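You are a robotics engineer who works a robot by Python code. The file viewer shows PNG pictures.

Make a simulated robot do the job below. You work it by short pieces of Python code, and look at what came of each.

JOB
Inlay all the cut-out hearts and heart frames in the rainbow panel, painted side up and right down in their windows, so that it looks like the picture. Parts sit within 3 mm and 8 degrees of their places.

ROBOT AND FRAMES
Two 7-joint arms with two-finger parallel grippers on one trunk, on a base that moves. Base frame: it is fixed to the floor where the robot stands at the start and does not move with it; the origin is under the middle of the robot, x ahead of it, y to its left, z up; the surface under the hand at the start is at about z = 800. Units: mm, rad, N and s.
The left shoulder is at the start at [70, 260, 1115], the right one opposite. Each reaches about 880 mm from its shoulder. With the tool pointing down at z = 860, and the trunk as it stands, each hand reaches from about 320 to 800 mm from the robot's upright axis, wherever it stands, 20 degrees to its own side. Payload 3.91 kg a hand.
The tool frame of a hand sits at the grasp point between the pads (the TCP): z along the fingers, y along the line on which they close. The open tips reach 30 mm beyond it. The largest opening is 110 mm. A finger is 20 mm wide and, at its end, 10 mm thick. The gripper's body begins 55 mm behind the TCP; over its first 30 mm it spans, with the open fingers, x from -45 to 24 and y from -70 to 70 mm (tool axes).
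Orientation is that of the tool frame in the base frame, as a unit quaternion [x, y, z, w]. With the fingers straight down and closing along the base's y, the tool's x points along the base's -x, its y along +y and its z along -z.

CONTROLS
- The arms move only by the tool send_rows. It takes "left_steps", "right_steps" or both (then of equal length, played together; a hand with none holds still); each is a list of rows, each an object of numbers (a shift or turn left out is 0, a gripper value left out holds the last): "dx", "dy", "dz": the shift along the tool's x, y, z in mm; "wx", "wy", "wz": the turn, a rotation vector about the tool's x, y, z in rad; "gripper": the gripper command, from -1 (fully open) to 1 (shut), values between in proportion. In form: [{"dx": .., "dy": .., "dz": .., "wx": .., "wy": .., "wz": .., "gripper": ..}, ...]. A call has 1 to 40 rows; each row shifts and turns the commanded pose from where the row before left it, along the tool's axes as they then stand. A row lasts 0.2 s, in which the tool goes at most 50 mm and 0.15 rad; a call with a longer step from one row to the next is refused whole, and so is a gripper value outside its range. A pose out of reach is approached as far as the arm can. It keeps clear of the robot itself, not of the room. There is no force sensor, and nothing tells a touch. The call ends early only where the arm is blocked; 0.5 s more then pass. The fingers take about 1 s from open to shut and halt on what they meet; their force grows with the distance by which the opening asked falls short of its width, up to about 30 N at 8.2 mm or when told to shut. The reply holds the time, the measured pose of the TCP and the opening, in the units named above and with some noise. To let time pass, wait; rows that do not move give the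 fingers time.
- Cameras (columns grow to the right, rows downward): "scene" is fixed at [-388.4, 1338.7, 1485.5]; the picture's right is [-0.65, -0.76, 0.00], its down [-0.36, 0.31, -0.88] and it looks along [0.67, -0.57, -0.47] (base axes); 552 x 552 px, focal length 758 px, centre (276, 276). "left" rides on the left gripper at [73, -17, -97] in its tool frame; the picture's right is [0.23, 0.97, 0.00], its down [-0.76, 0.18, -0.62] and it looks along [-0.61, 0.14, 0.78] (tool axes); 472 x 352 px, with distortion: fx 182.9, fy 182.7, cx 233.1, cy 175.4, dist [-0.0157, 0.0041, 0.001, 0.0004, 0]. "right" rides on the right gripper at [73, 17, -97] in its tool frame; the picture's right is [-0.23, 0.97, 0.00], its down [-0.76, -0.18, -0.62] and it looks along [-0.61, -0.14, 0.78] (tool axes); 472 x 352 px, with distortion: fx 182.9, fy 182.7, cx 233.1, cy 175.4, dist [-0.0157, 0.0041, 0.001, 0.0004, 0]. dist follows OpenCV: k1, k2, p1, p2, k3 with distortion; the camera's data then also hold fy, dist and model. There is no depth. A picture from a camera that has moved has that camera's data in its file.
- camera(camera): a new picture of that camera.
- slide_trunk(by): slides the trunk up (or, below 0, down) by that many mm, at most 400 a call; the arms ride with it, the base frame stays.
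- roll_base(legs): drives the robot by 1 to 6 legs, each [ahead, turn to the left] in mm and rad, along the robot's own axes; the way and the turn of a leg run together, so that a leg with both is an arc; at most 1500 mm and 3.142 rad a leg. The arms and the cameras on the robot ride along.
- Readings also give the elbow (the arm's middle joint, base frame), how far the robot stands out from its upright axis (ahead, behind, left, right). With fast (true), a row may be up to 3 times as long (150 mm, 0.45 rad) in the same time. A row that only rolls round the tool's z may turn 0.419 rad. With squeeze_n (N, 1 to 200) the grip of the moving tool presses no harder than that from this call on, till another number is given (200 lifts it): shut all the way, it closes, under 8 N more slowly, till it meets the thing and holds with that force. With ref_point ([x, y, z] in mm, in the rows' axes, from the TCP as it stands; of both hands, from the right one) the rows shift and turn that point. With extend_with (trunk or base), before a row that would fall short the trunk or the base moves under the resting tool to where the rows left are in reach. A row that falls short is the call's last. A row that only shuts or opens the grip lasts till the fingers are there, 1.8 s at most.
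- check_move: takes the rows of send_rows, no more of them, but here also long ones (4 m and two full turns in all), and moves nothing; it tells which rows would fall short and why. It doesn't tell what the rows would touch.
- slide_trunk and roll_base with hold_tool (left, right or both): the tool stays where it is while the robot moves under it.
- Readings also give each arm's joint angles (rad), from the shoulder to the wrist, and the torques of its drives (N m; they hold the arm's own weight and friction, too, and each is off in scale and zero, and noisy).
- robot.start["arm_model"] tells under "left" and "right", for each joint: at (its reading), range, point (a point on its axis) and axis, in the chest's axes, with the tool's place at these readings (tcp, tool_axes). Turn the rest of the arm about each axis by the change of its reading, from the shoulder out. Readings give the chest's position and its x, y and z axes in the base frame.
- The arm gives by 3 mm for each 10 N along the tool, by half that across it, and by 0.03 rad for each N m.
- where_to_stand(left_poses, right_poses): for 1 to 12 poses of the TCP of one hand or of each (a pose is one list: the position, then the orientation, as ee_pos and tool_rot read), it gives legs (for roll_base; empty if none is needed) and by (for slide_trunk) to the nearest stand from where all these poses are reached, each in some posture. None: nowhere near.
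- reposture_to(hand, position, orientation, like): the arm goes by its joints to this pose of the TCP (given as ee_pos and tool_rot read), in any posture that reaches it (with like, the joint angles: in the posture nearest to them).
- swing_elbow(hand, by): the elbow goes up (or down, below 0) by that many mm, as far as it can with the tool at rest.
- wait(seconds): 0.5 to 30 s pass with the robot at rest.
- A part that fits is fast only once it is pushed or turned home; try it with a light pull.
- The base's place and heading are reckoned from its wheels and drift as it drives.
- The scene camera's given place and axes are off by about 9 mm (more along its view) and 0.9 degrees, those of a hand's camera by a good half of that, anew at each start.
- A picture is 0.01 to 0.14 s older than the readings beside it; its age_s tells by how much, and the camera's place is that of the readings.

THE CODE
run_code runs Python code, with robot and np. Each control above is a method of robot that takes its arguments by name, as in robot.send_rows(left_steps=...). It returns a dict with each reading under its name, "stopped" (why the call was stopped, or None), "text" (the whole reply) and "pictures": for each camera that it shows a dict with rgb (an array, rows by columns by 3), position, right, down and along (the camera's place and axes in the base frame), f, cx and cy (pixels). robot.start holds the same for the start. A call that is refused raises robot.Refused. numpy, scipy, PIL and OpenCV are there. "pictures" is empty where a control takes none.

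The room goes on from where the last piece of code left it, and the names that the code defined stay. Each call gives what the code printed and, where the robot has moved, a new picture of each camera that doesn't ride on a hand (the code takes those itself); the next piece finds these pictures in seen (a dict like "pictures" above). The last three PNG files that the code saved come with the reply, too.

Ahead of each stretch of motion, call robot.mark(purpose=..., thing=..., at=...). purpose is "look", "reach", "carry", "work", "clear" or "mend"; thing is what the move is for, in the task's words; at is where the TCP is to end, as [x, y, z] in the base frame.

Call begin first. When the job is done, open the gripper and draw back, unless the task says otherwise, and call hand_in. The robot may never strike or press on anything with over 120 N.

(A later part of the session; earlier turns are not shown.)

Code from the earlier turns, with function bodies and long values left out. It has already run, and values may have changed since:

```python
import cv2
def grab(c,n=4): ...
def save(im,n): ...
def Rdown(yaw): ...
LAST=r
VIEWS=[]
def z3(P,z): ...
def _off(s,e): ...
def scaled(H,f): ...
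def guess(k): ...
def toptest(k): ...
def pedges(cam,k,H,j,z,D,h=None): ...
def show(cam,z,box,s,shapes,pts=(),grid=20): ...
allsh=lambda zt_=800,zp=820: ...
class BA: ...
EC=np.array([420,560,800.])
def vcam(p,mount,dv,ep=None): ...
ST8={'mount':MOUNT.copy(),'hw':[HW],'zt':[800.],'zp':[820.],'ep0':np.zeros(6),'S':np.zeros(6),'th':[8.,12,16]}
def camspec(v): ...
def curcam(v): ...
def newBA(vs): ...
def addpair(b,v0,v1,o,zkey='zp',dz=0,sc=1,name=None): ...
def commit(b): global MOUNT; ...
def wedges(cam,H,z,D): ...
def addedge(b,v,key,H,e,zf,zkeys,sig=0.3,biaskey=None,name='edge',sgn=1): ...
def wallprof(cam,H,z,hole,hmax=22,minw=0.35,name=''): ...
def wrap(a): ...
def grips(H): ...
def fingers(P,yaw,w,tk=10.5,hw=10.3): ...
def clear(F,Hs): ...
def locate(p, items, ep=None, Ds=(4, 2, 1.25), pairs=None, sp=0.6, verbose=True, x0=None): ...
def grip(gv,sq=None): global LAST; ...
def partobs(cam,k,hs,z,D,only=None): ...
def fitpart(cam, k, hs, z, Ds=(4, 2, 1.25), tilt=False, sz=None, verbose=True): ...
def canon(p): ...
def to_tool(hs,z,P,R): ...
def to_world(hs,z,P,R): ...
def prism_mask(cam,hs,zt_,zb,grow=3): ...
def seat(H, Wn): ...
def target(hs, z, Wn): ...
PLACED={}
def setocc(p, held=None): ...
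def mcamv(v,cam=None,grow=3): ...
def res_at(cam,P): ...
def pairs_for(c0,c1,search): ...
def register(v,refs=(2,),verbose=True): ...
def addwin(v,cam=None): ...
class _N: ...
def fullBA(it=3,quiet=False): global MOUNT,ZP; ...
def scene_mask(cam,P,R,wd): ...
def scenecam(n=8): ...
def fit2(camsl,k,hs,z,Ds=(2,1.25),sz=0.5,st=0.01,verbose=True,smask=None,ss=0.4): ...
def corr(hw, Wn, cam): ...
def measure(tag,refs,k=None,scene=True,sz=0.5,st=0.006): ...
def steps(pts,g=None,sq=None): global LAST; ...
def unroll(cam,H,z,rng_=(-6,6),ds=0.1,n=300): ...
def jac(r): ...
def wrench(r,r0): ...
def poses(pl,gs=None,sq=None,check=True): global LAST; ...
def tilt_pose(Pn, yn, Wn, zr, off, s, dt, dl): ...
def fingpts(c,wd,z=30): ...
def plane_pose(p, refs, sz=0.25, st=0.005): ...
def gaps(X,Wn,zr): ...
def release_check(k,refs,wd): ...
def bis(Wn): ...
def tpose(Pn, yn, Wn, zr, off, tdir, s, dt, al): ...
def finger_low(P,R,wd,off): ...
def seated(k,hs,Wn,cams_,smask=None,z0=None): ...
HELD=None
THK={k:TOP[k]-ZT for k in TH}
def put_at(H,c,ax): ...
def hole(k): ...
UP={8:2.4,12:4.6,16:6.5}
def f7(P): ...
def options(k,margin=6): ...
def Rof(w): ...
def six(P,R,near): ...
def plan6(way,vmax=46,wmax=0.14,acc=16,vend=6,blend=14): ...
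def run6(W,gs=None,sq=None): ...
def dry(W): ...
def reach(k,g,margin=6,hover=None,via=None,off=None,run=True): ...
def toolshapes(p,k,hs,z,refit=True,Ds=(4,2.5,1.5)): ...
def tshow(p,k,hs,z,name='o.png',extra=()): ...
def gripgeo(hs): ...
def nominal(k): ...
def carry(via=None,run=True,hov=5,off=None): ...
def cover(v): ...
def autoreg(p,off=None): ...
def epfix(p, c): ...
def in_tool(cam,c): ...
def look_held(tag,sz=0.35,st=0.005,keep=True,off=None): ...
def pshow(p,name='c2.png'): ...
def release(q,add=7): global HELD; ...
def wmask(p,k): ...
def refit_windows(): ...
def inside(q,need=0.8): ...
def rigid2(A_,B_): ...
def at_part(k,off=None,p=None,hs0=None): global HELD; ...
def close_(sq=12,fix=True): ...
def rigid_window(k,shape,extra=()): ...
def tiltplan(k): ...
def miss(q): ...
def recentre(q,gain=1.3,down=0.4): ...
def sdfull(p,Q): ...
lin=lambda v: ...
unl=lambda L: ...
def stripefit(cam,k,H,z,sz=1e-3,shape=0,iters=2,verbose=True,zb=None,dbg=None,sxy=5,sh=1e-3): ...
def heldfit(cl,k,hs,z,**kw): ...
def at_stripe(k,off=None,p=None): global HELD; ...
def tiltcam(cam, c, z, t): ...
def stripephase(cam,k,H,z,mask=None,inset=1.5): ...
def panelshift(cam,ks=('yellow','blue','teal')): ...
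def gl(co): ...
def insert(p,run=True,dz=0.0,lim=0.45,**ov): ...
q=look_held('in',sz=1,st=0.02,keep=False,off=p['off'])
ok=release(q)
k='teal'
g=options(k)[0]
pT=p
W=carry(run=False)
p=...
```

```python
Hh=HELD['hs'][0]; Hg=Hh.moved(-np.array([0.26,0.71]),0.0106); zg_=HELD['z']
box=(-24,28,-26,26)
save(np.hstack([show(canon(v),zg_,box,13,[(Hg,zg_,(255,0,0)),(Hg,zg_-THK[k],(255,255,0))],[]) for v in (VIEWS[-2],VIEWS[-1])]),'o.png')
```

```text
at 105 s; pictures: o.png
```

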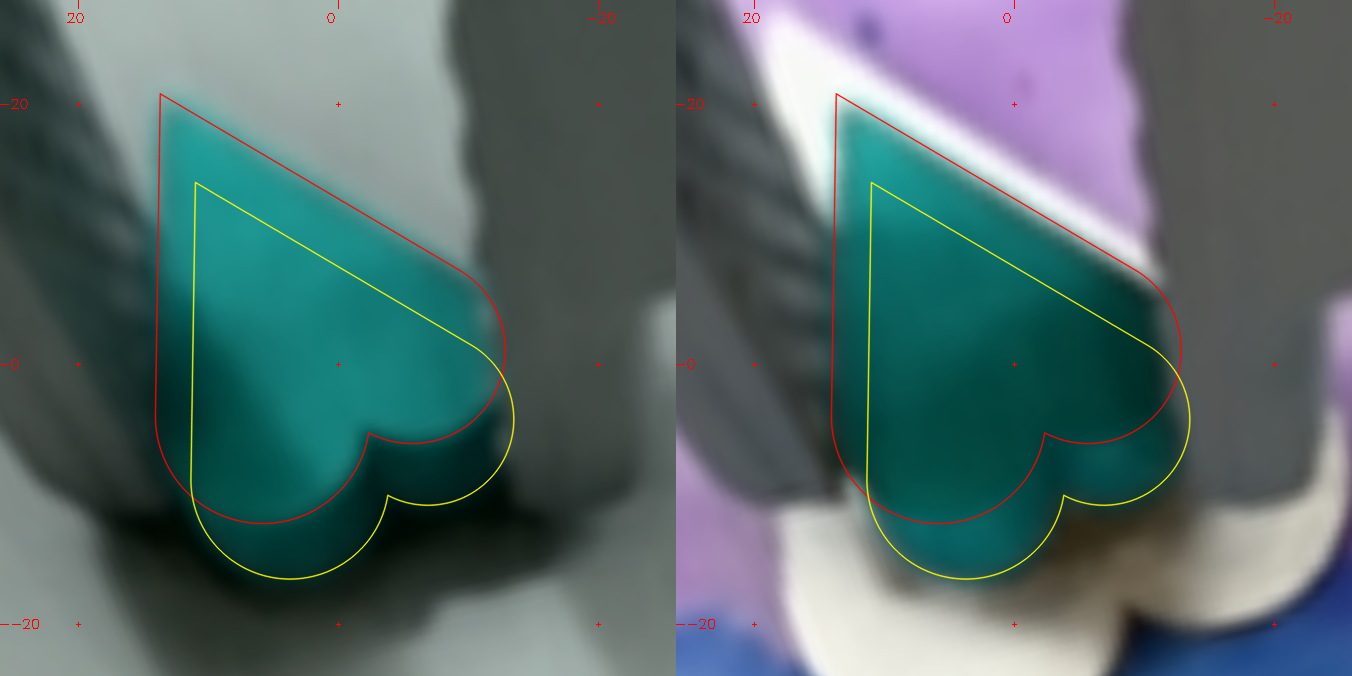

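```python
HELD['hs']=[Hg]
def cmp_held(vs=None,name='o.png'):
    vs=vs or (VIEWS[-2],VIEWS[-1]); hs=HELD['hs']; z=HELD['z']; kk=HELD['k']; cc=hs[0].cen(); R_=np.abs(hs[0].dense()-cc).max()+9; s_=min(13,700/(2*R_))
    save(np.hstack([show(canon(v),z,(cc[0]-R_,cc[0]+R_,cc[1]-R_,cc[1]+R_),s_,[(H,z,(255,0,0)) for H in hs]+[(hs[0],z-THK[kk],(255,255,0))],[]) for v in vs]),name)
def held_gaps(q):
    kk=HELD['k']; c=q['c']; P=HELD['hs'][0].dense(100); X=z3(P,HELD['z']-THK[kk])@(c['R']@Rdown(0).T).T+c['P']; print('by the grip measurement:'); gaps(X,*hole(kk)); return X
insert(p); q=look_held('in',sz=1,st=0.02,keep=False,off=p['off']); X=held_gaps(q); cmp_held()
```

```text
fingers over rim [7.07 4.77 2.67 2.67 2.67 2.3  1.9  0.8 ]
t=106.7 stopped None P [286.3 597.9 854.7] err [ 0.54 -0.09 -0.25] rot err mrad [-2.2   1.78 -1.99] open 26.2 q [ 0.41  2.38 -1.76  2.29 -0.27  0.05 -0.63] elbow [205.9, 606.3, 1344.9]
reg 58 {'prior': (6, 1.01), 'pair54': (74, 0.33), 'pair39': (42, 1.13), 'pair2': (52, 0.73)} dv [ 1.55 -0.19 -0.76 -0.52  1.06 -0.99] sd [0.05 0.04 0.08 0.4  0.67 0.3 ] true-cmd [ 2.6  -0.92 -0.82] [-2.28  3.7  -2.07]
fit2 teal d [ 0.09 -0.29] ang mrad -20.4 dz -0.69 tilt mrad [-1.19 -2.48] n [38, 8] sd [ 0.27  0.29 16.24  0.44 18.34 19.77]
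gap   [-0.35  1.65  1.32  0.99  1.06  0.81  0.17  1.2   0.79  0.19  0.07  0.09 -0.06 -0.21]
depth [4.51 4.53 4.55 4.58 4.59 4.6  4.58 4.57 4.57 4.55 4.53 4.52 4.52 4.51]
offset at the part [ 2.44 -0.98 -0.75] yaw -0.0021
by the grip measurement:
gap   [0.25 1.14 0.96 0.78 0.84 0.66 0.19 1.19 0.94 0.46 0.22 0.24 0.24 0.24]
depth [3.77 3.8  3.83 3.86 3.9  3.92 3.92 3.9  3.91 3.9  3.87 3.85 3.82 3.8 ]
at 107 s; pictures: scene, o.png
```

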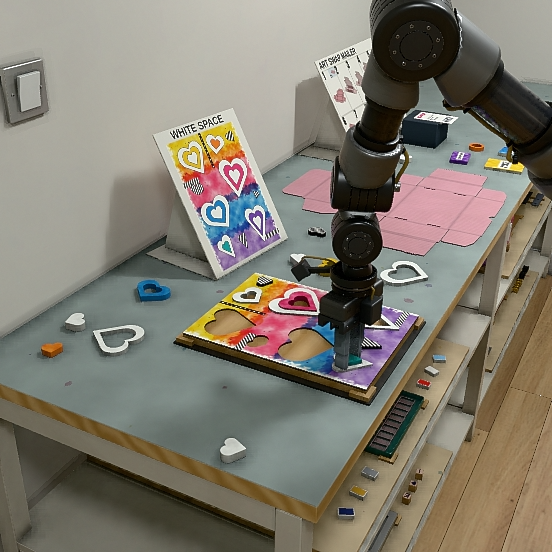

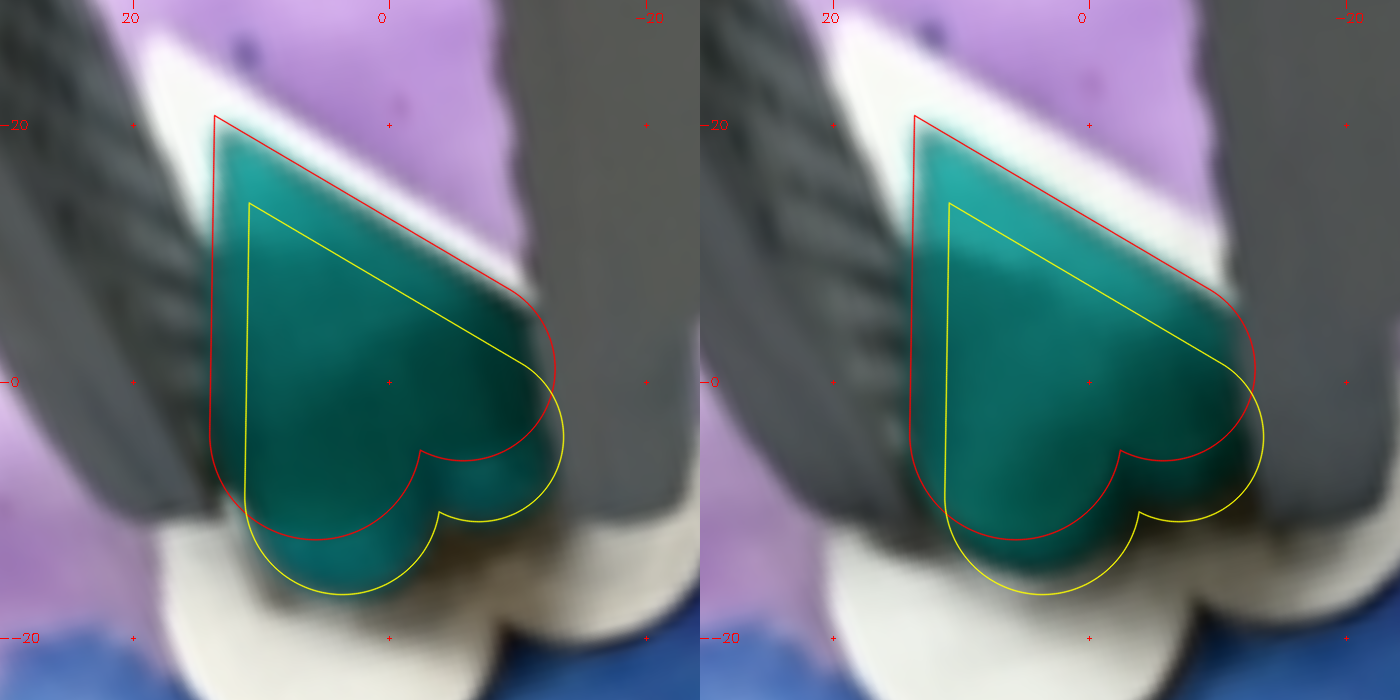

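```python
ok=release(q); print(ok); refit_windows()
def seatshow(k,v=None,name='o.png'):
    v=v or VIEWS[-1]; cu=curcam(v['id']); d_=PLACED[k]; cc=d_['hs'][0].cen(); R_=np.abs(d_['hs'][0].dense()-cc).max()+14; s_=min(13,700/(2*R_)); box=(cc[0]-R_,cc[0]+R_,cc[1]-R_,cc[1]+R_)
    save(np.hstack([show(cm,d_['z'],box,s_,[(H,d_['z'],(255,0,0)) for H in d_['hs']],[]) for cm in (cu,v['scene'])]),name)
seatshow('teal')
```

```text
t=107.5 stopped None P [286.4 598.1 854.6] err [ 0.64  0.11 -0.35] rot err mrad [-2.2   1.78 -1.99] open 32.9 q [ 0.41  2.38 -1.76  2.29 -0.27  0.05 -0.63] elbow [205.9, 606.3, 1344.9]
reg 59 {'prior': (6, 0.98), 'pair54': (76, 0.37), 'pair39': (44, 0.87), 'pair2': (50, 0.79)} dv [ 1.68  0.08 -0.74  0.04  0.82 -1.17] sd [0.05 0.04 0.07 0.38 0.63 0.3 ] true-cmd [ 2.81 -0.48 -0.97] [-1.58  3.16 -2.17]
fit2 teal d [-1.45 -0.03] ang mrad -3.4 dz -2.12 tilt mrad [ 39.12 -31.48] n [60, 22] sd [ 0.16  0.21  9.86  0.33 19.48 21.8 ]
teal top against its seated height: mean -2.12 min -2.77 max -1.39 least gap -0.81
True
at 108 s; pictures: scene, c2.png, o.png
```

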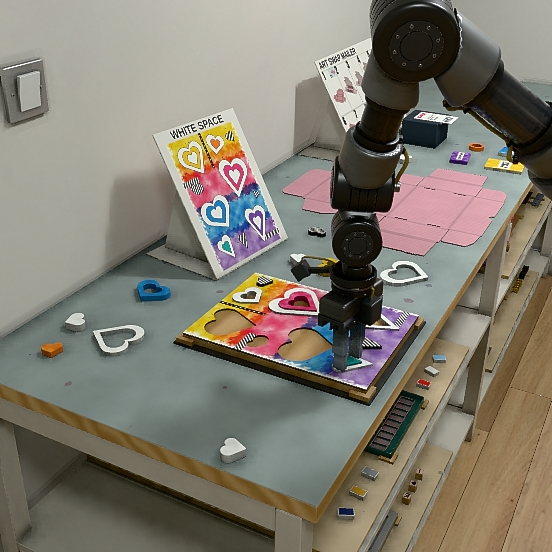

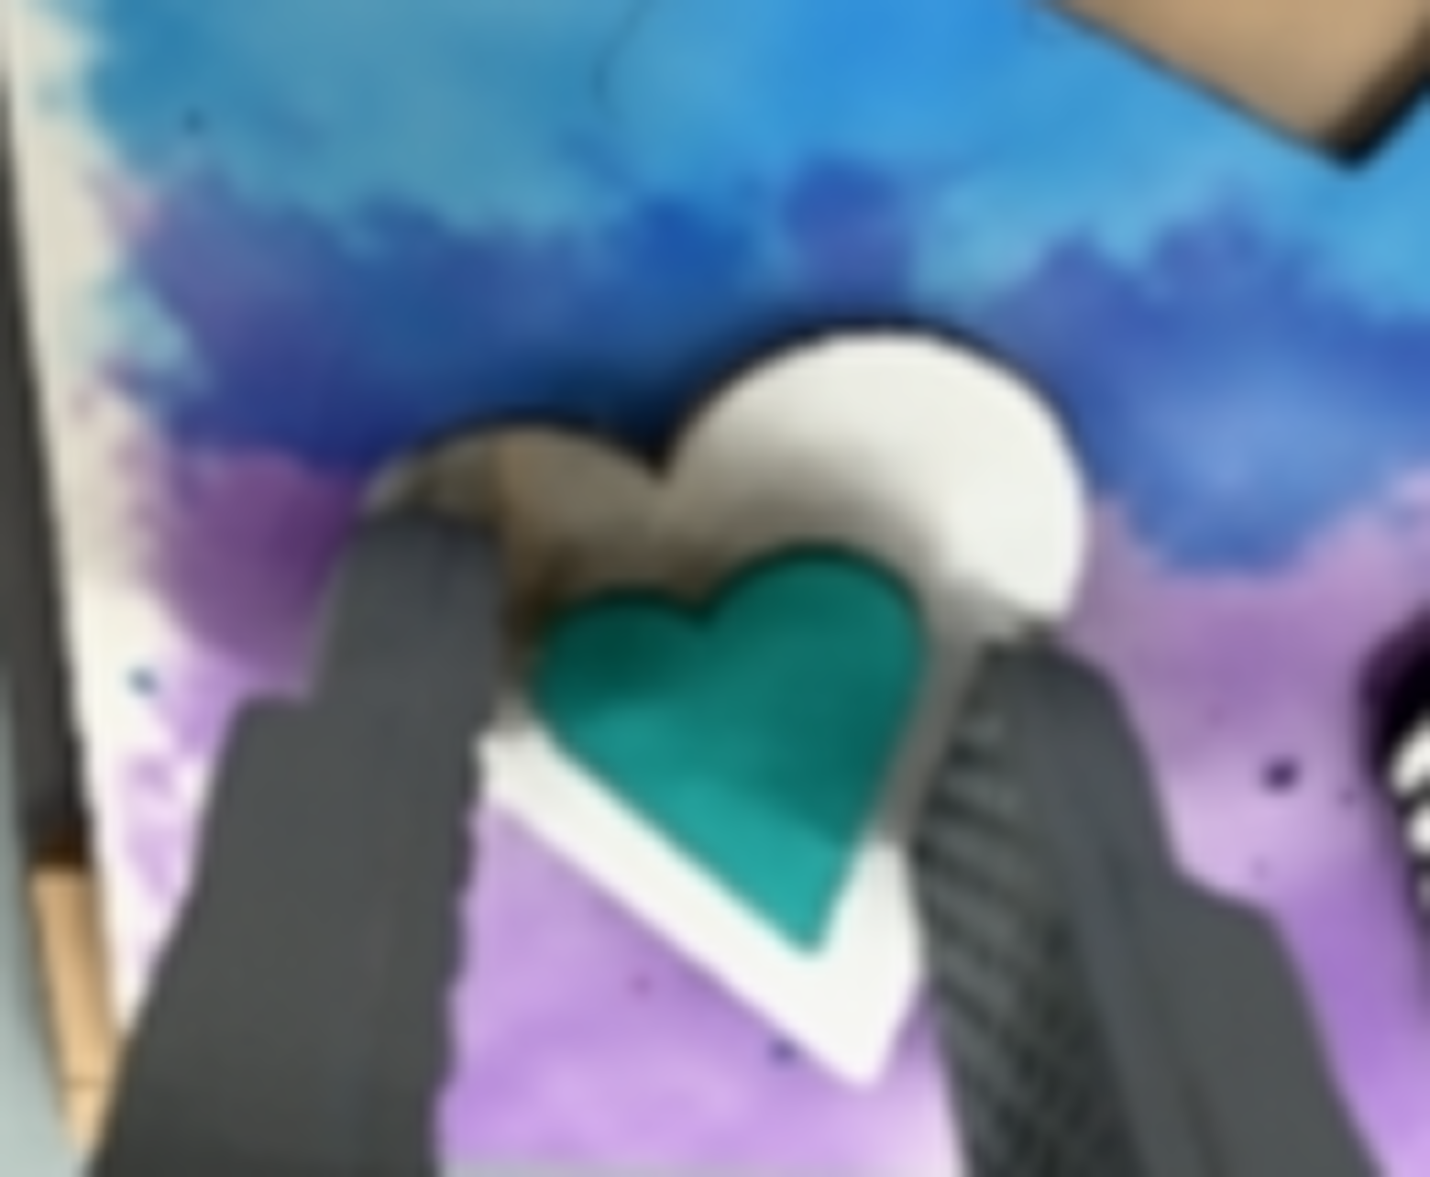

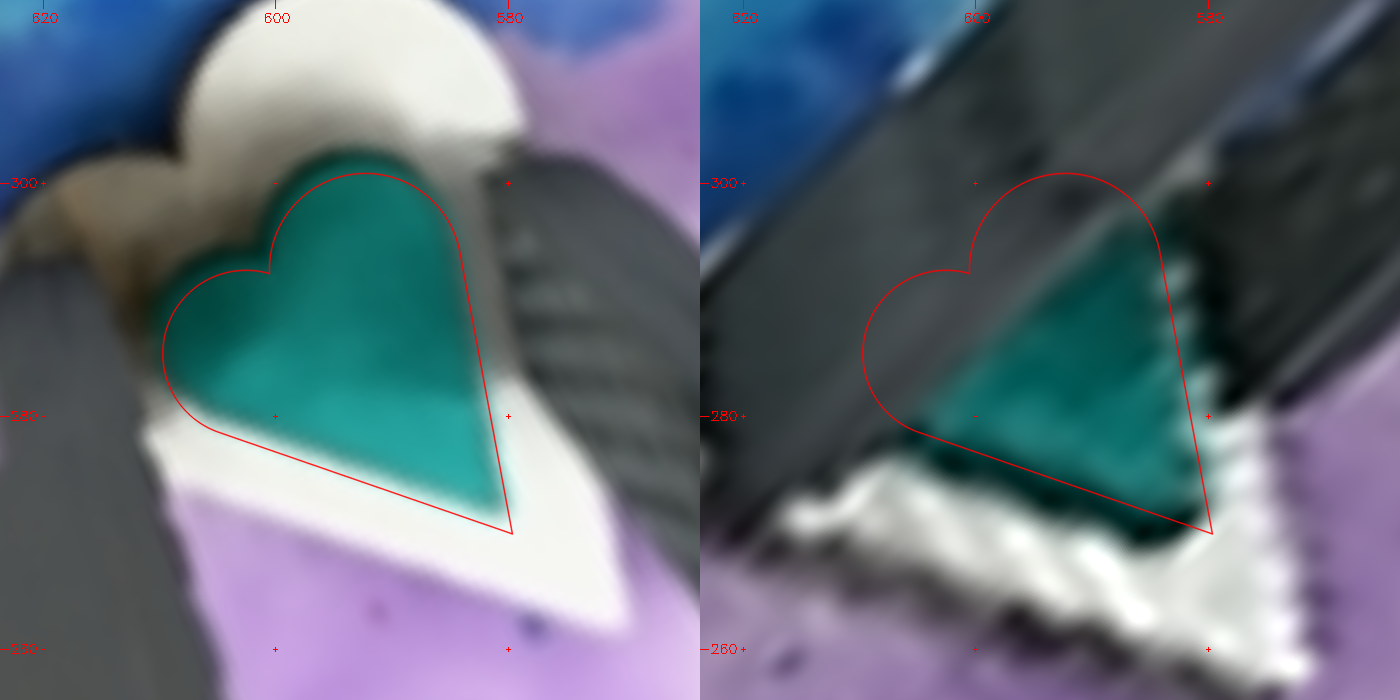

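```python
def centre_in(k):
    d_=PLACED[k]; h=d_['hs'][0]; dd,aa,_,_=seat(h,hole(k)[0]); cc=h.cen(); d_['hs']=[H.moved(dd,aa,cc) for H in d_['hs']]
centre_in('teal'); centre_in('S_tiny')
k='Wblue'; g=options(k)[0]; W=reach(k,g,run=False); print(W[:,:4])
if 'every row' in dry(W): reach(k,g); p=at_part(k); print(seat(HELD['hs'][0],hole(k)[0]))
```

```text
Wblue 0 cam on lobe side yaw -3.59 -> -3.32 q7 -0.5 -> -1.0 w 90.9 foot 19/51 off -10.2 table 51.4 yellow panel 30.4 S_long
Wblue 1 cam on tip side yaw -0.45 -> -0.18 q7 2.6 -> 2.2 w 90.9 foot 19/51 off -10.2 table 51.8 yellow panel 30.1 S_long
Wblue 2 cam on tip side yaw -4.98 -> -4.72 q7 -1.9 -> -2.3 w 80.9 foot 17/57 off -17.6 table 99.0  panel 6.3 Wteal
Wblue 3 cam on lobe side yaw -1.84 -> -1.58 q7 1.3 -> 0.8 w 80.9 foot 17/57 off -17.6 table 99.0  panel 6.3 Wteal
13 every row is in reach
[[285.76 597.99 864.09  -2.93]
 [292.95 583.94 878.29  -2.96]
 [310.98 548.72 878.76  -3.03]
 [330.94 509.72 877.78  -3.12]
 [350.9  470.73 876.8   -3.2 ]
 [370.86 431.74 875.82  -3.28]
 [390.82 392.74 874.84  -3.36]
 [410.78 353.75 873.86  -3.44]
 [430.74 314.75 872.88  -3.52]
 [445.87 285.19 867.31  -3.58]
 [448.67 279.71 848.6   -3.59]
 [448.67 279.71 837.45  -3.59]
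 [448.67 279.71 833.45  -3.59]]
t=110.5 stopped None P [449.1 277.8 833.3] err [ 0.43 -1.91 -0.15] rot err mrad [0.   0.   4.89] open 102.6 q [-0.62  2.26 -0.16  2.06 -0.56  0.14 -0.39] elbow [390.1, 406.1, 1290.0]
fit2 Wblue d [1.13 0.13] ang mrad 2.6 dz 0.00 tilt mrad [0. 0.] n [175, 159] sd [0.04 0.05 2.08 0.   0.01 0.01]
fit2 Wblue d [0.06 0.06] ang mrad -0.0 dz -0.18 tilt mrad [-0.77  2.35] n [175] sd [0.06 0.09 2.33 0.17 2.17 4.44]
part higher than planned: by readings 0.14, by size -0.10, taken -0.01
part Wblue d [ 0.07 -0.02] ang mrad -1.7 dz 0.00 tilt mrad [0. 0.] n 333 rms px 0.36
   0 175 / 240 rms 0.11 cen [-9.1   5.34] axis -131.6 c1 [ 53.57 -20.57] r1 26.69 c2 [58.75 26.81] r2 29.30 e [0. 0.] area 5925
   1 159 / 216 rms 0.13 cen [-7.88  5.51] axis -131.0 c1 [ 38.17 -14.16] r1 19.15 c2 [41.7  19.38] r2 21.52 e [0. 0.] area 3070
grip centre off [1.25 0.16] yaw off -0.006 width 91.1
(array([382.14, 605.23]), np.float64(2.9587679593331493), np.float64(0.5776380521973727), np.float64(0.08583366408176553))
at 110 s; pictures: scene, o.png
```

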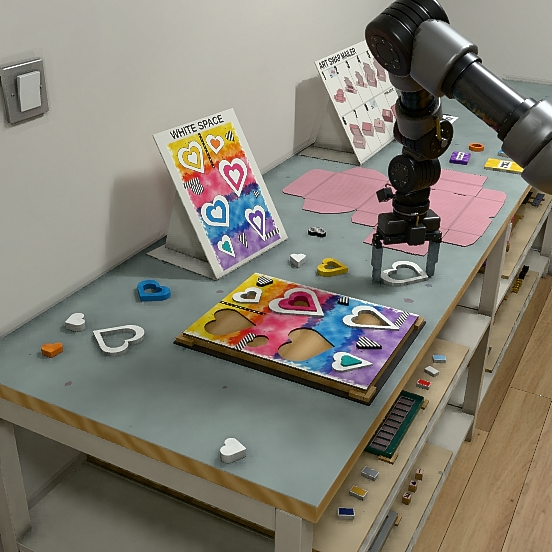

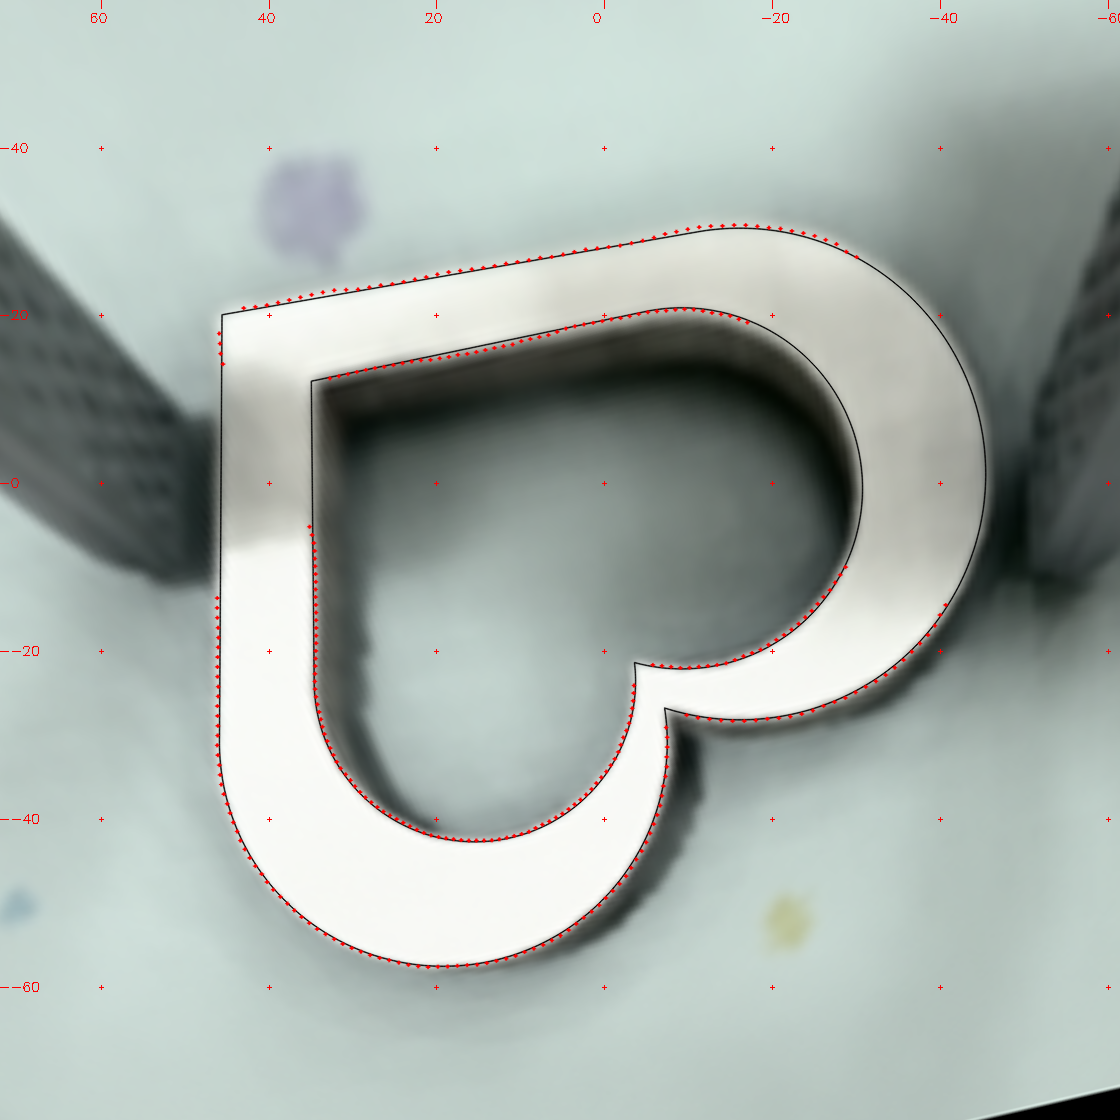

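```python
p=close_(); HELD['yaw1']=g['yaw']+g['a']; W=carry(run=False); print(W[:,:4])
if 'every row' in dry(W) and abs(HELD['w']-90.6)<2: carry(); p=look_held('hover'); pshow(p); print(tiltplan(k)); insert(p,run=False)
```

```text
t=111.6 stopped None P [449.6 279.4 833.2] err [ 0.93 -0.31 -0.25] rot err mrad [0.45 1.95 4.89] open 90.5 q [-0.62  2.26 -0.16  2.06 -0.56  0.14 -0.38] elbow [390.3, 408.9, 1290.7]
fit2 Wblue d [-0.19  0.11] ang mrad -4.1 dz 1.01 tilt mrad [-0.34  0.27] n [166, 154] sd [0.05 0.07 1.89 0.14 2.3  2.43]
grip centre off [1.04 0.56] yaw off -0.004 width 91.1
fingertips above underside 1.90
play 0.58 rms 0.09 {'al': np.float64(0.0361653850664996), 'd1': 1.1999999999999993, 'd2': np.float64(1.101529661280378), 's0': 1.3, 'sc': np.float64(-0.771333566489574), 'b': array([-0.77, -0.64])}
13 every row is in reach
[[448.67 279.71 842.53  -3.59]
 [448.67 279.71 866.75  -3.59]
 [440.64 311.81 880.66  -3.57]
 [430.08 354.03 880.46  -3.54]
 [419.52 396.25 880.21  -3.5 ]
 [408.96 438.47 879.96  -3.47]
 [398.39 480.69 879.72  -3.44]
 [387.83 522.91 879.47  -3.41]
 [377.27 565.13 879.22  -3.37]
 [369.08 597.88 878.57  -3.35]
 [364.22 617.28 873.23  -3.33]
 [363.74 619.2  862.74  -3.33]
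 [363.74 619.2  858.77  -3.33]]
play 0.58 rms 0.09 {'al': np.float64(0.0361653850664996), 'd1': 1.1999999999999993, 'd2': np.float64(1.101529661280378), 's0': 1.3, 'sc': np.float64(-0.771333566489574), 'b': array([-0.77, -0.64])}
t=114.5 stopped None P [363.7 619.7 858.7] err [-0.04  0.5  -0.07] rot err mrad [-3.16  3.93 -3.62] open 90.4 q [ 0.35  2.31 -1.63  2.06 -0.31  0.19 -0.98] elbow [241.2, 602.4, 1335.9]
code51:28: RuntimeWarning: overflow encountered in multiply
  c=mcamv(v); I,M,uv=planeimg(c,ZP,GB,0.25); M&=panel_mask(GB,0.25,M.shape); a=np.abs(np.gradient(uv[...,0],axis=0)*np.gradient(uv[...,1],axis=1)-np.gradient(uv[...,0],axis=1)*np.gradient(uv[...,1],axis=0))/16
reg 62 {'prior': (6, 1.58), 'pair6': (36, 0.92), 'pair7': (36, 0.97), 'pair2': (72, 1.06)} dv [ 2.8  -0.35  0.88 -4.39 -1.32  0.35] sd [0.06 0.05 0.07 0.71 0.84 0.37] true-cmd [ 2.43 -0.84 -0.08] [-8.    2.08 -3.13]
fit2 Wblue d [0.06 0.09] ang mrad -1.1 dz -0.07 tilt mrad [3.11 0.76] n [165, 174, 128, 146] sd [0.03 0.05 1.73 0.07 2.06 2.5 ]
gap   [ 2.11  1.93  1.64  0.66 -0.74 -1.45 -1.11 -0.46 -1.6  -1.42  0.09  2.02  2.73  2.41]
depth [-5.57 -5.98 -6.39 -6.84 -7.39 -7.75 -7.7  -7.48 -7.8  -7.86 -7.41 -6.76 -6.3  -5.93]
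offset at the part [ 2.27 -1.09  0.16] yaw -0.0031
{'al': np.float64(0.03917916715537457), 'd1': 1.2999999999999994, 'd2': np.float64(1.1693731090891688), 's0': 1.3, 'sc': np.float64(-0.771333566489574), 'b': array([-0.77, -0.64])}
fingers over rim [3.98 1.68 0.68 0.68 0.68 0.74 0.8  0.8 ]
at 115 s; pictures: scene, c2.png
```

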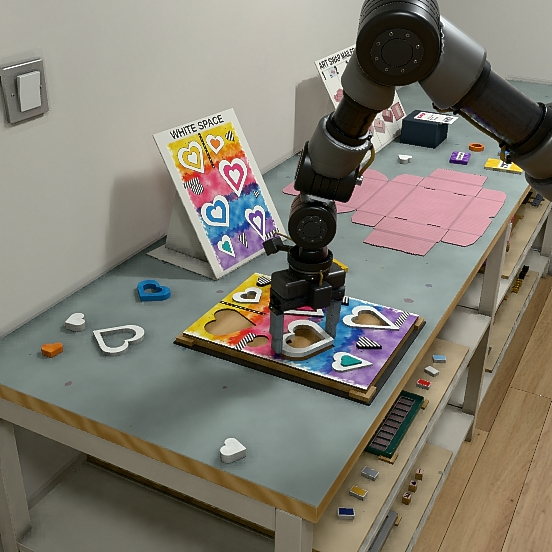

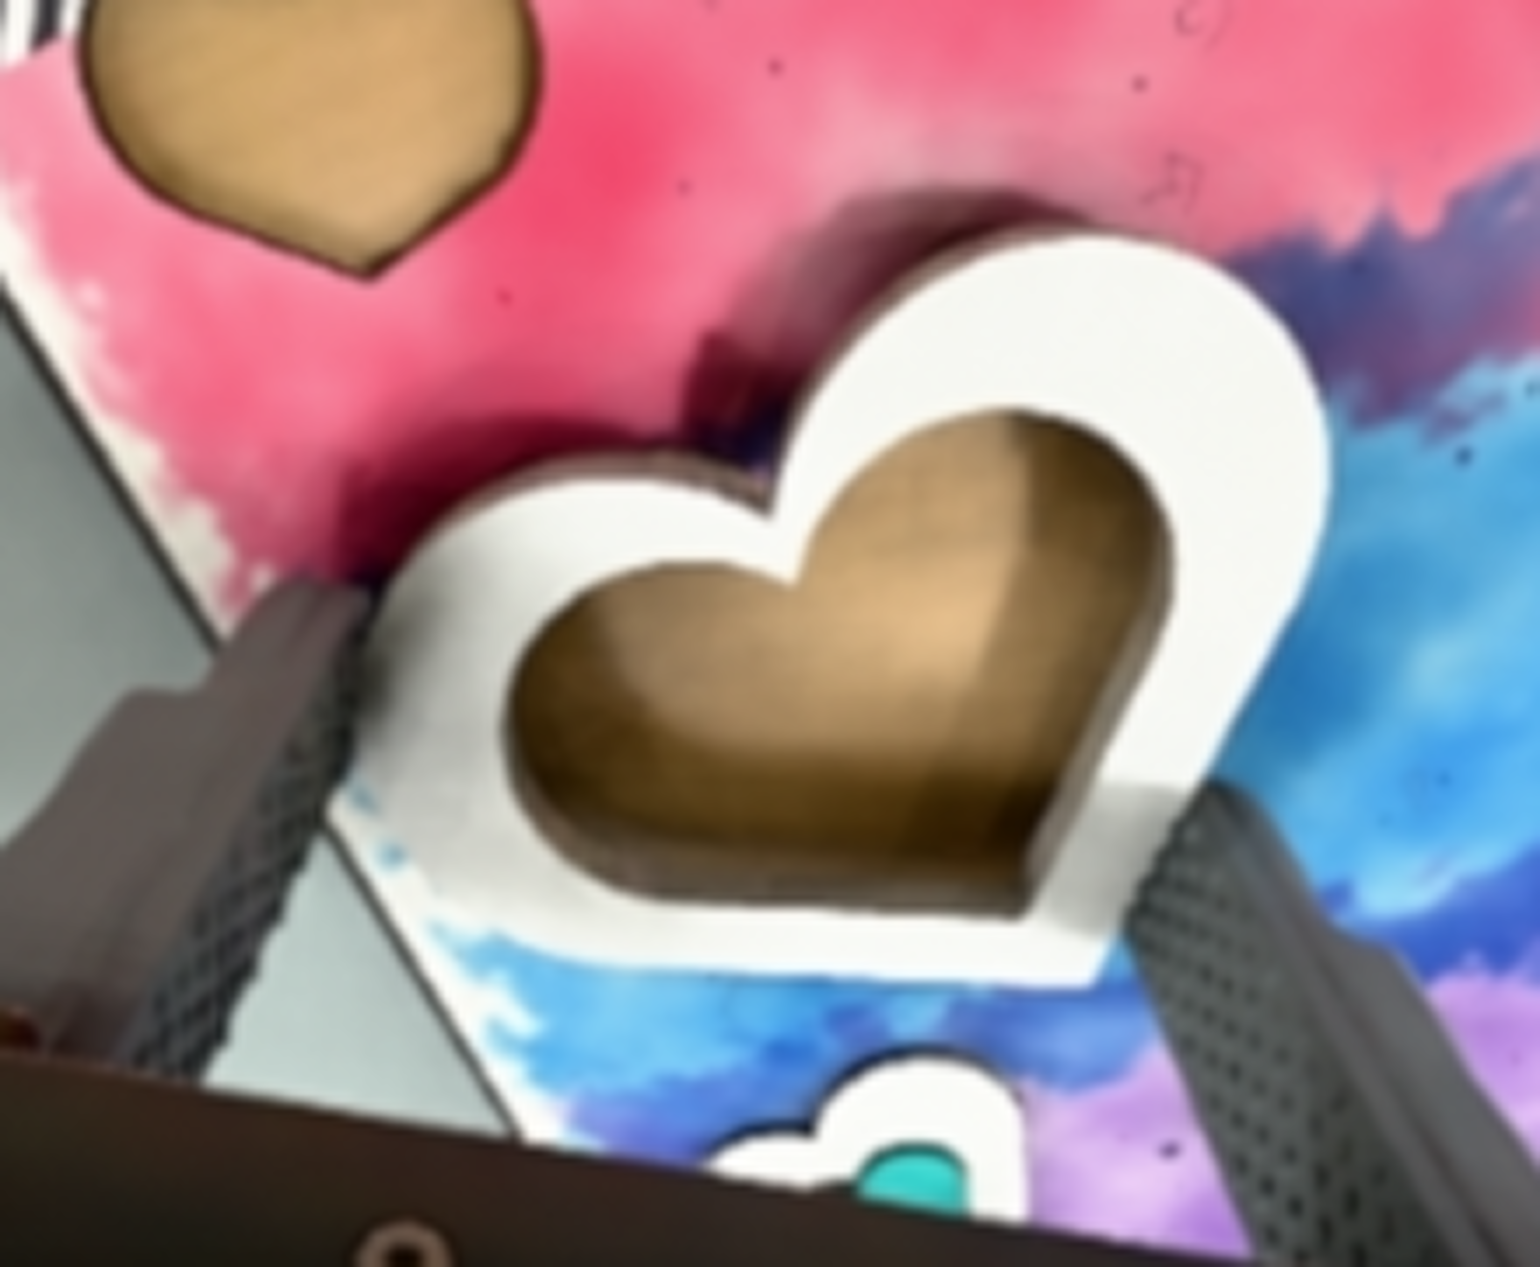

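```python
insert(p,lim=0.4,d1=1.5,d2=1.4); q=look_held('in',sz=1,st=0.02,keep=False,off=p['off']); print(inside(q)); pshow(q)
```

```text
fingers over rim [3.98 1.68 0.48 0.48 0.48 0.52 0.57 0.57]
t=116.2 stopped None P [362.5 618.4 850. ] err [-0.03 -0.48 -0.33] rot err mrad [ 0.54  5.97 -1.73] open 90.4 q [ 0.35  2.29 -1.63  2.04 -0.32  0.22 -0.97] elbow [244.7, 600.6, 1324.0]
reg 63 {'prior': (6, 1.15), 'pair6': (36, 0.57), 'pair7': (38, 0.66), 'pair2': (76, 1.05)} dv [ 2.64 -0.1  -0.31 -2.35 -1.68  0.17] sd [0.04 0.04 0.06 0.65 0.74 0.34] true-cmd [ 2.63 -1.59 -0.73] [-1.47  2.84 -1.72]
fit2 Wblue d [ 0.02 -0.01] ang mrad 0.1 dz 0.02 tilt mrad [1.56 1.61] n [168, 166, 135, 142] sd [0.03 0.06 1.9  0.08 2.14 2.8 ]
gap   [ 0.03 -0.05 -0.13 -0.13  0.18  0.64  0.97  1.31  0.67  1.21  1.36  1.02  0.64  0.55]
depth [2.02 2.1  2.19 2.28 2.39 2.46 2.44 2.4  2.46 2.46 2.37 2.24 2.15 2.08]
offset at the part [ 2.48 -1.61 -0.65] yaw -0.0017
True
at 116 s; pictures: scene, c2.png
```

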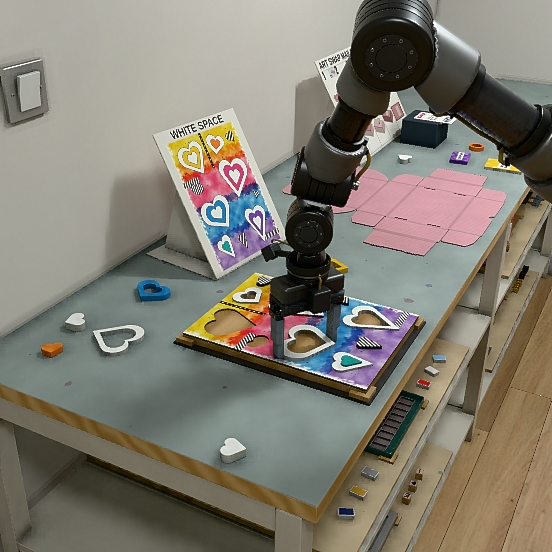

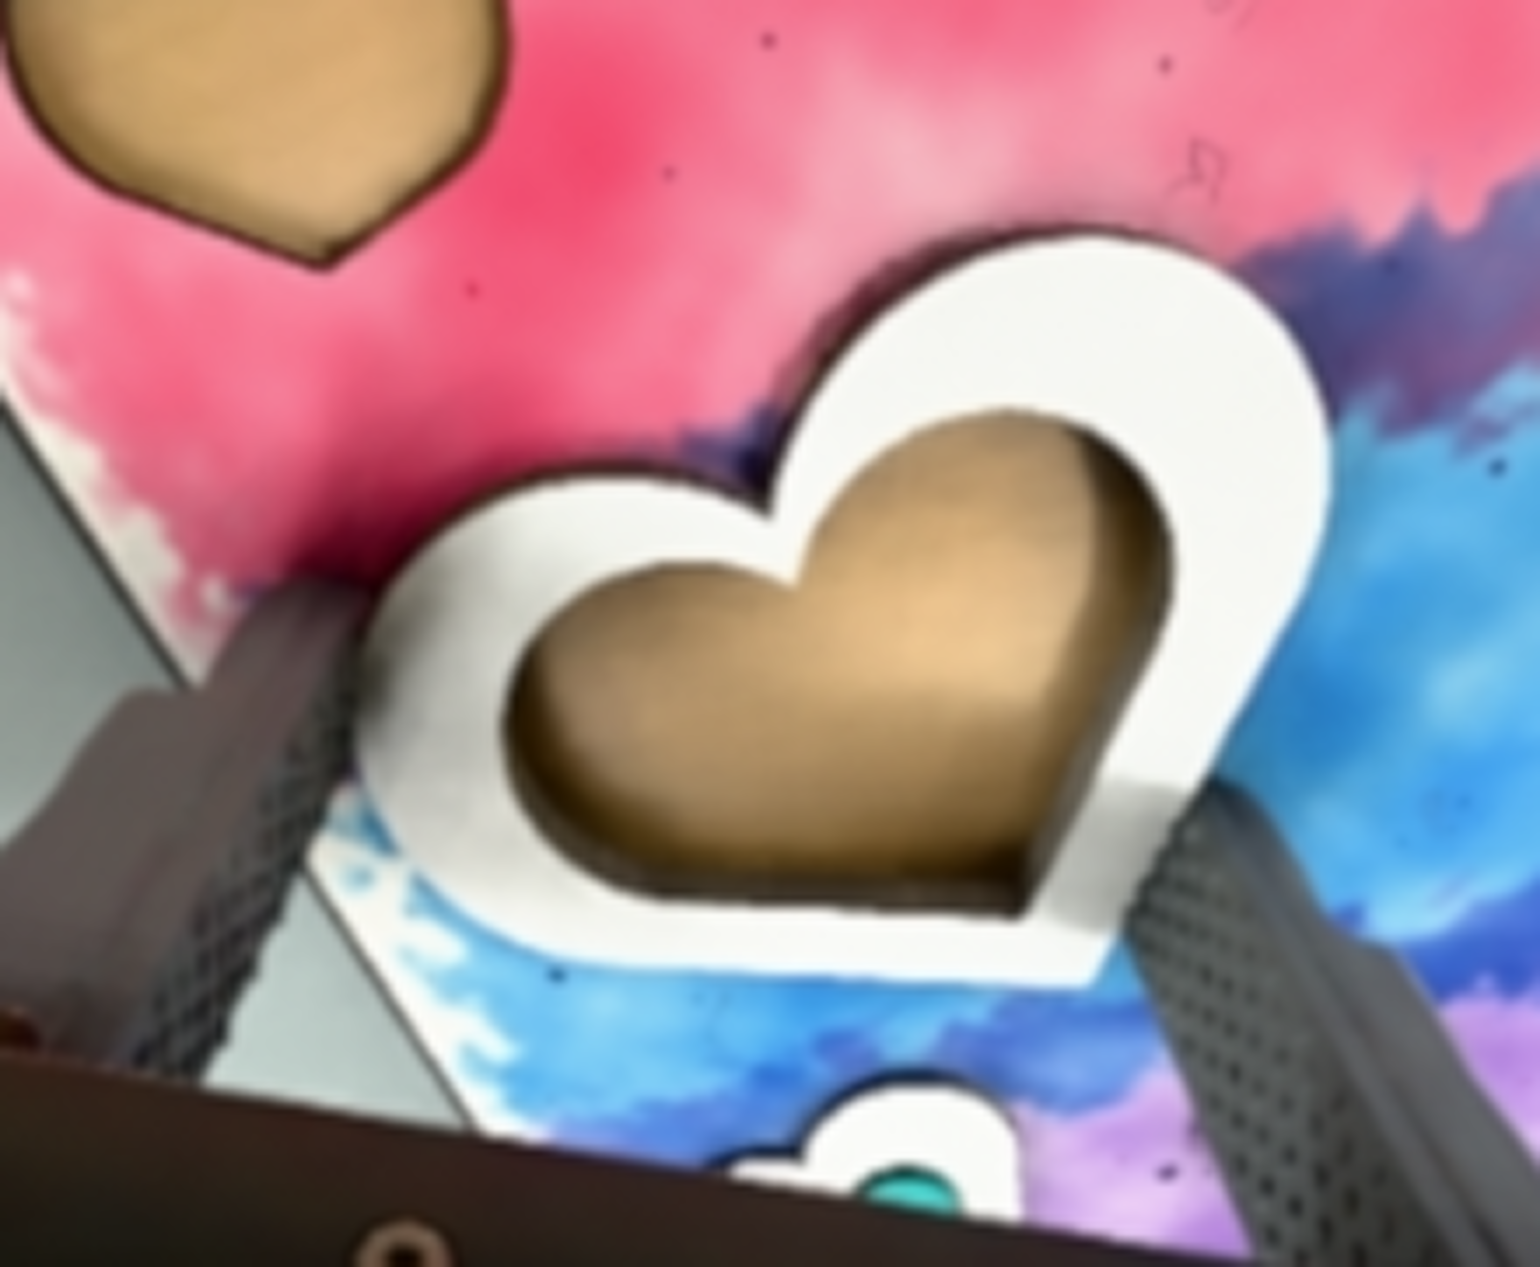

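```python
ok=release(q); print(ok); refit_windows(); print(LAST['text'])
```

```text
t=117.5 stopped None P [362.9 618.6 850. ] err [ 0.37 -0.28 -0.33] rot err mrad [ 0.54  5.97 -1.73] open 97.6 q [ 0.35  2.28 -1.63  2.04 -0.32  0.22 -0.97] elbow [244.7, 600.6, 1324.0]
reg 64 {'prior': (6, 0.67), 'pair6': (36, 0.5), 'pair7': (38, 0.52), 'pair2': (70, 0.83)} dv [ 2.62 -0.06 -0.16 -2.76 -0.91  0.45] sd [0.04 0.04 0.07 0.7  0.84 0.34] true-cmd [ 3.02 -1.4  -0.7 ] [-2.06  4.   -1.48]
fit2 Wblue d [-0.1  -0.66] ang mrad 1.1 dz -0.26 tilt mrad [-4.25 -2.13] n [176, 174, 144, 141] sd [0.04 0.05 1.75 0.07 2.15 2.61]
Wblue top against its seated height: mean -0.26 min -0.43 max -0.03 least gap -0.15
True
window S_round changed by 0.16 cen [427.75 663.75] axis 16.2 c1 [16.46 -9.85] r1 12.68 c2 [18.96  9.29] r2 10.78 e [0. 0.] area 931
time: 117.5
left_ee_pos: [362.9, 618.6, 850.0]
left_tool_rot: [0.996, -0.091, -0.003, 0.0]
left_opening: 97.6
left_joint angles: [0.349, 2.283, -1.63, 2.039, -0.316, 0.223, -0.974]
left_joint torques: [-3.84, 16.5, 2.5, -1.36, -0.06, -0.12, 0.01]
left_elbow: [244.7, 600.6, 1324.0]
right_ee_pos: [155.5, -64.1, 1151.3]
right_tool_rot: [0.43, 0.903, 0.0, 0.0]
right_opening: 110.1
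right_joint angles: [2.573, -0.255, -2.077, 1.354, -0.955, 1.103, -3.002]
right_joint torques: [16.68, 10.1, 3.2, -6.43, -0.1, 0.07, 0.03]
right_elbow: [-121.8, -65.6, 1409.7]
left joints allow a turn about the tool's z of: [2.094, -4.014]
trunk travel left (down, up): [-625.0, 315.0]
robot x, y, heading: [-187.7, 235.1, -0.891]
stands out: [496.0, 284.0, 756.0, 329.0]
chest position: [-188.7, 236.9, 1114.8]
chest axes: [[0.6286, -0.7777, -0.0001], [0.7777, 0.6286, -0.0002], [0.0002, 0.0001, 1.0]]
at 118 s; pictures: scene, c2.png
```

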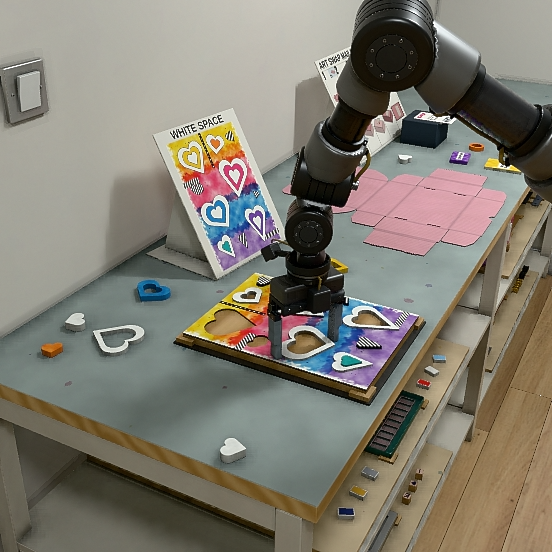

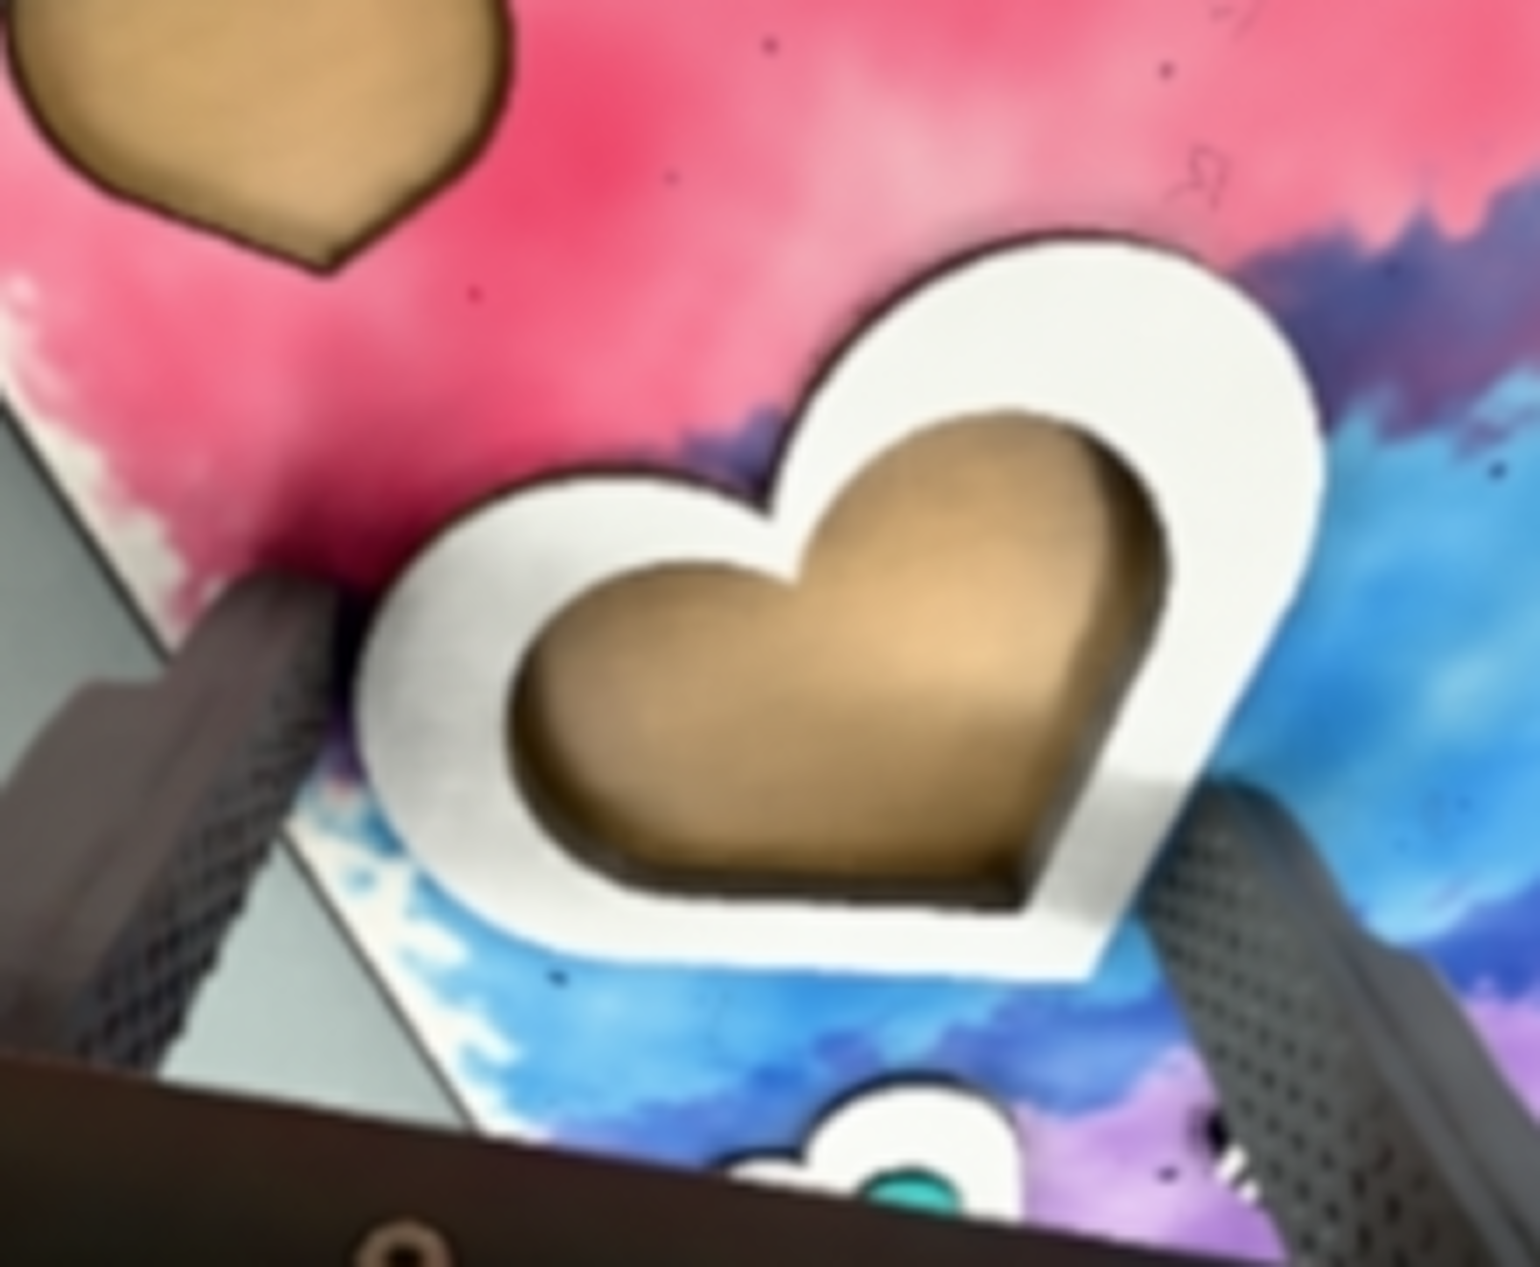

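```python
pr=grab('right',3); save(cv2.resize(pr['rgb'],None,fx=2.5,fy=2.5,interpolation=cv2.INTER_CUBIC),'c.png')
save(np.hstack([cv2.resize(VIEWS[i]['rgb'],None,fx=1.6,fy=1.6,interpolation=cv2.INTER_CUBIC) for i in (0,1)]),'o.png')
print([ (i,VIEWS[i].get('name'),VIEWS[i]['epoch'] if 'epoch' in VIEWS[i] else None) for i in (0,1,2)]); print(EC,{a_:b_ for a_,b_ in ST8.items() if isinstance(a_,str)})
```

```text
[(0, 'left', 0), (1, 'left', 1), (2, 'left', 1)]
[420. 560. 800.] {'mount': array([-4.89, -3.9 ,  0.5 ,  0.01,  0.  , -0.  ]), 'hw': array([9.49]), 'zt': array([796.21]), 'zp': array([816.97]), 'ep0': array([-3.39,  2.11, -0.06, -0.  ,  0.  ,  0.01]), 'S': array([-2.82, -6.68, -5.81, -0.  ,  0.  ,  0.01]), 'th': array([ 9.09, 11.92, 14.99]), 'biasW': array([0.28]), 'biasS': array([0.13]), 'top': array([804.98, 807.83, 810.9 ])}
at 118 s; pictures: c.png, o.png
```

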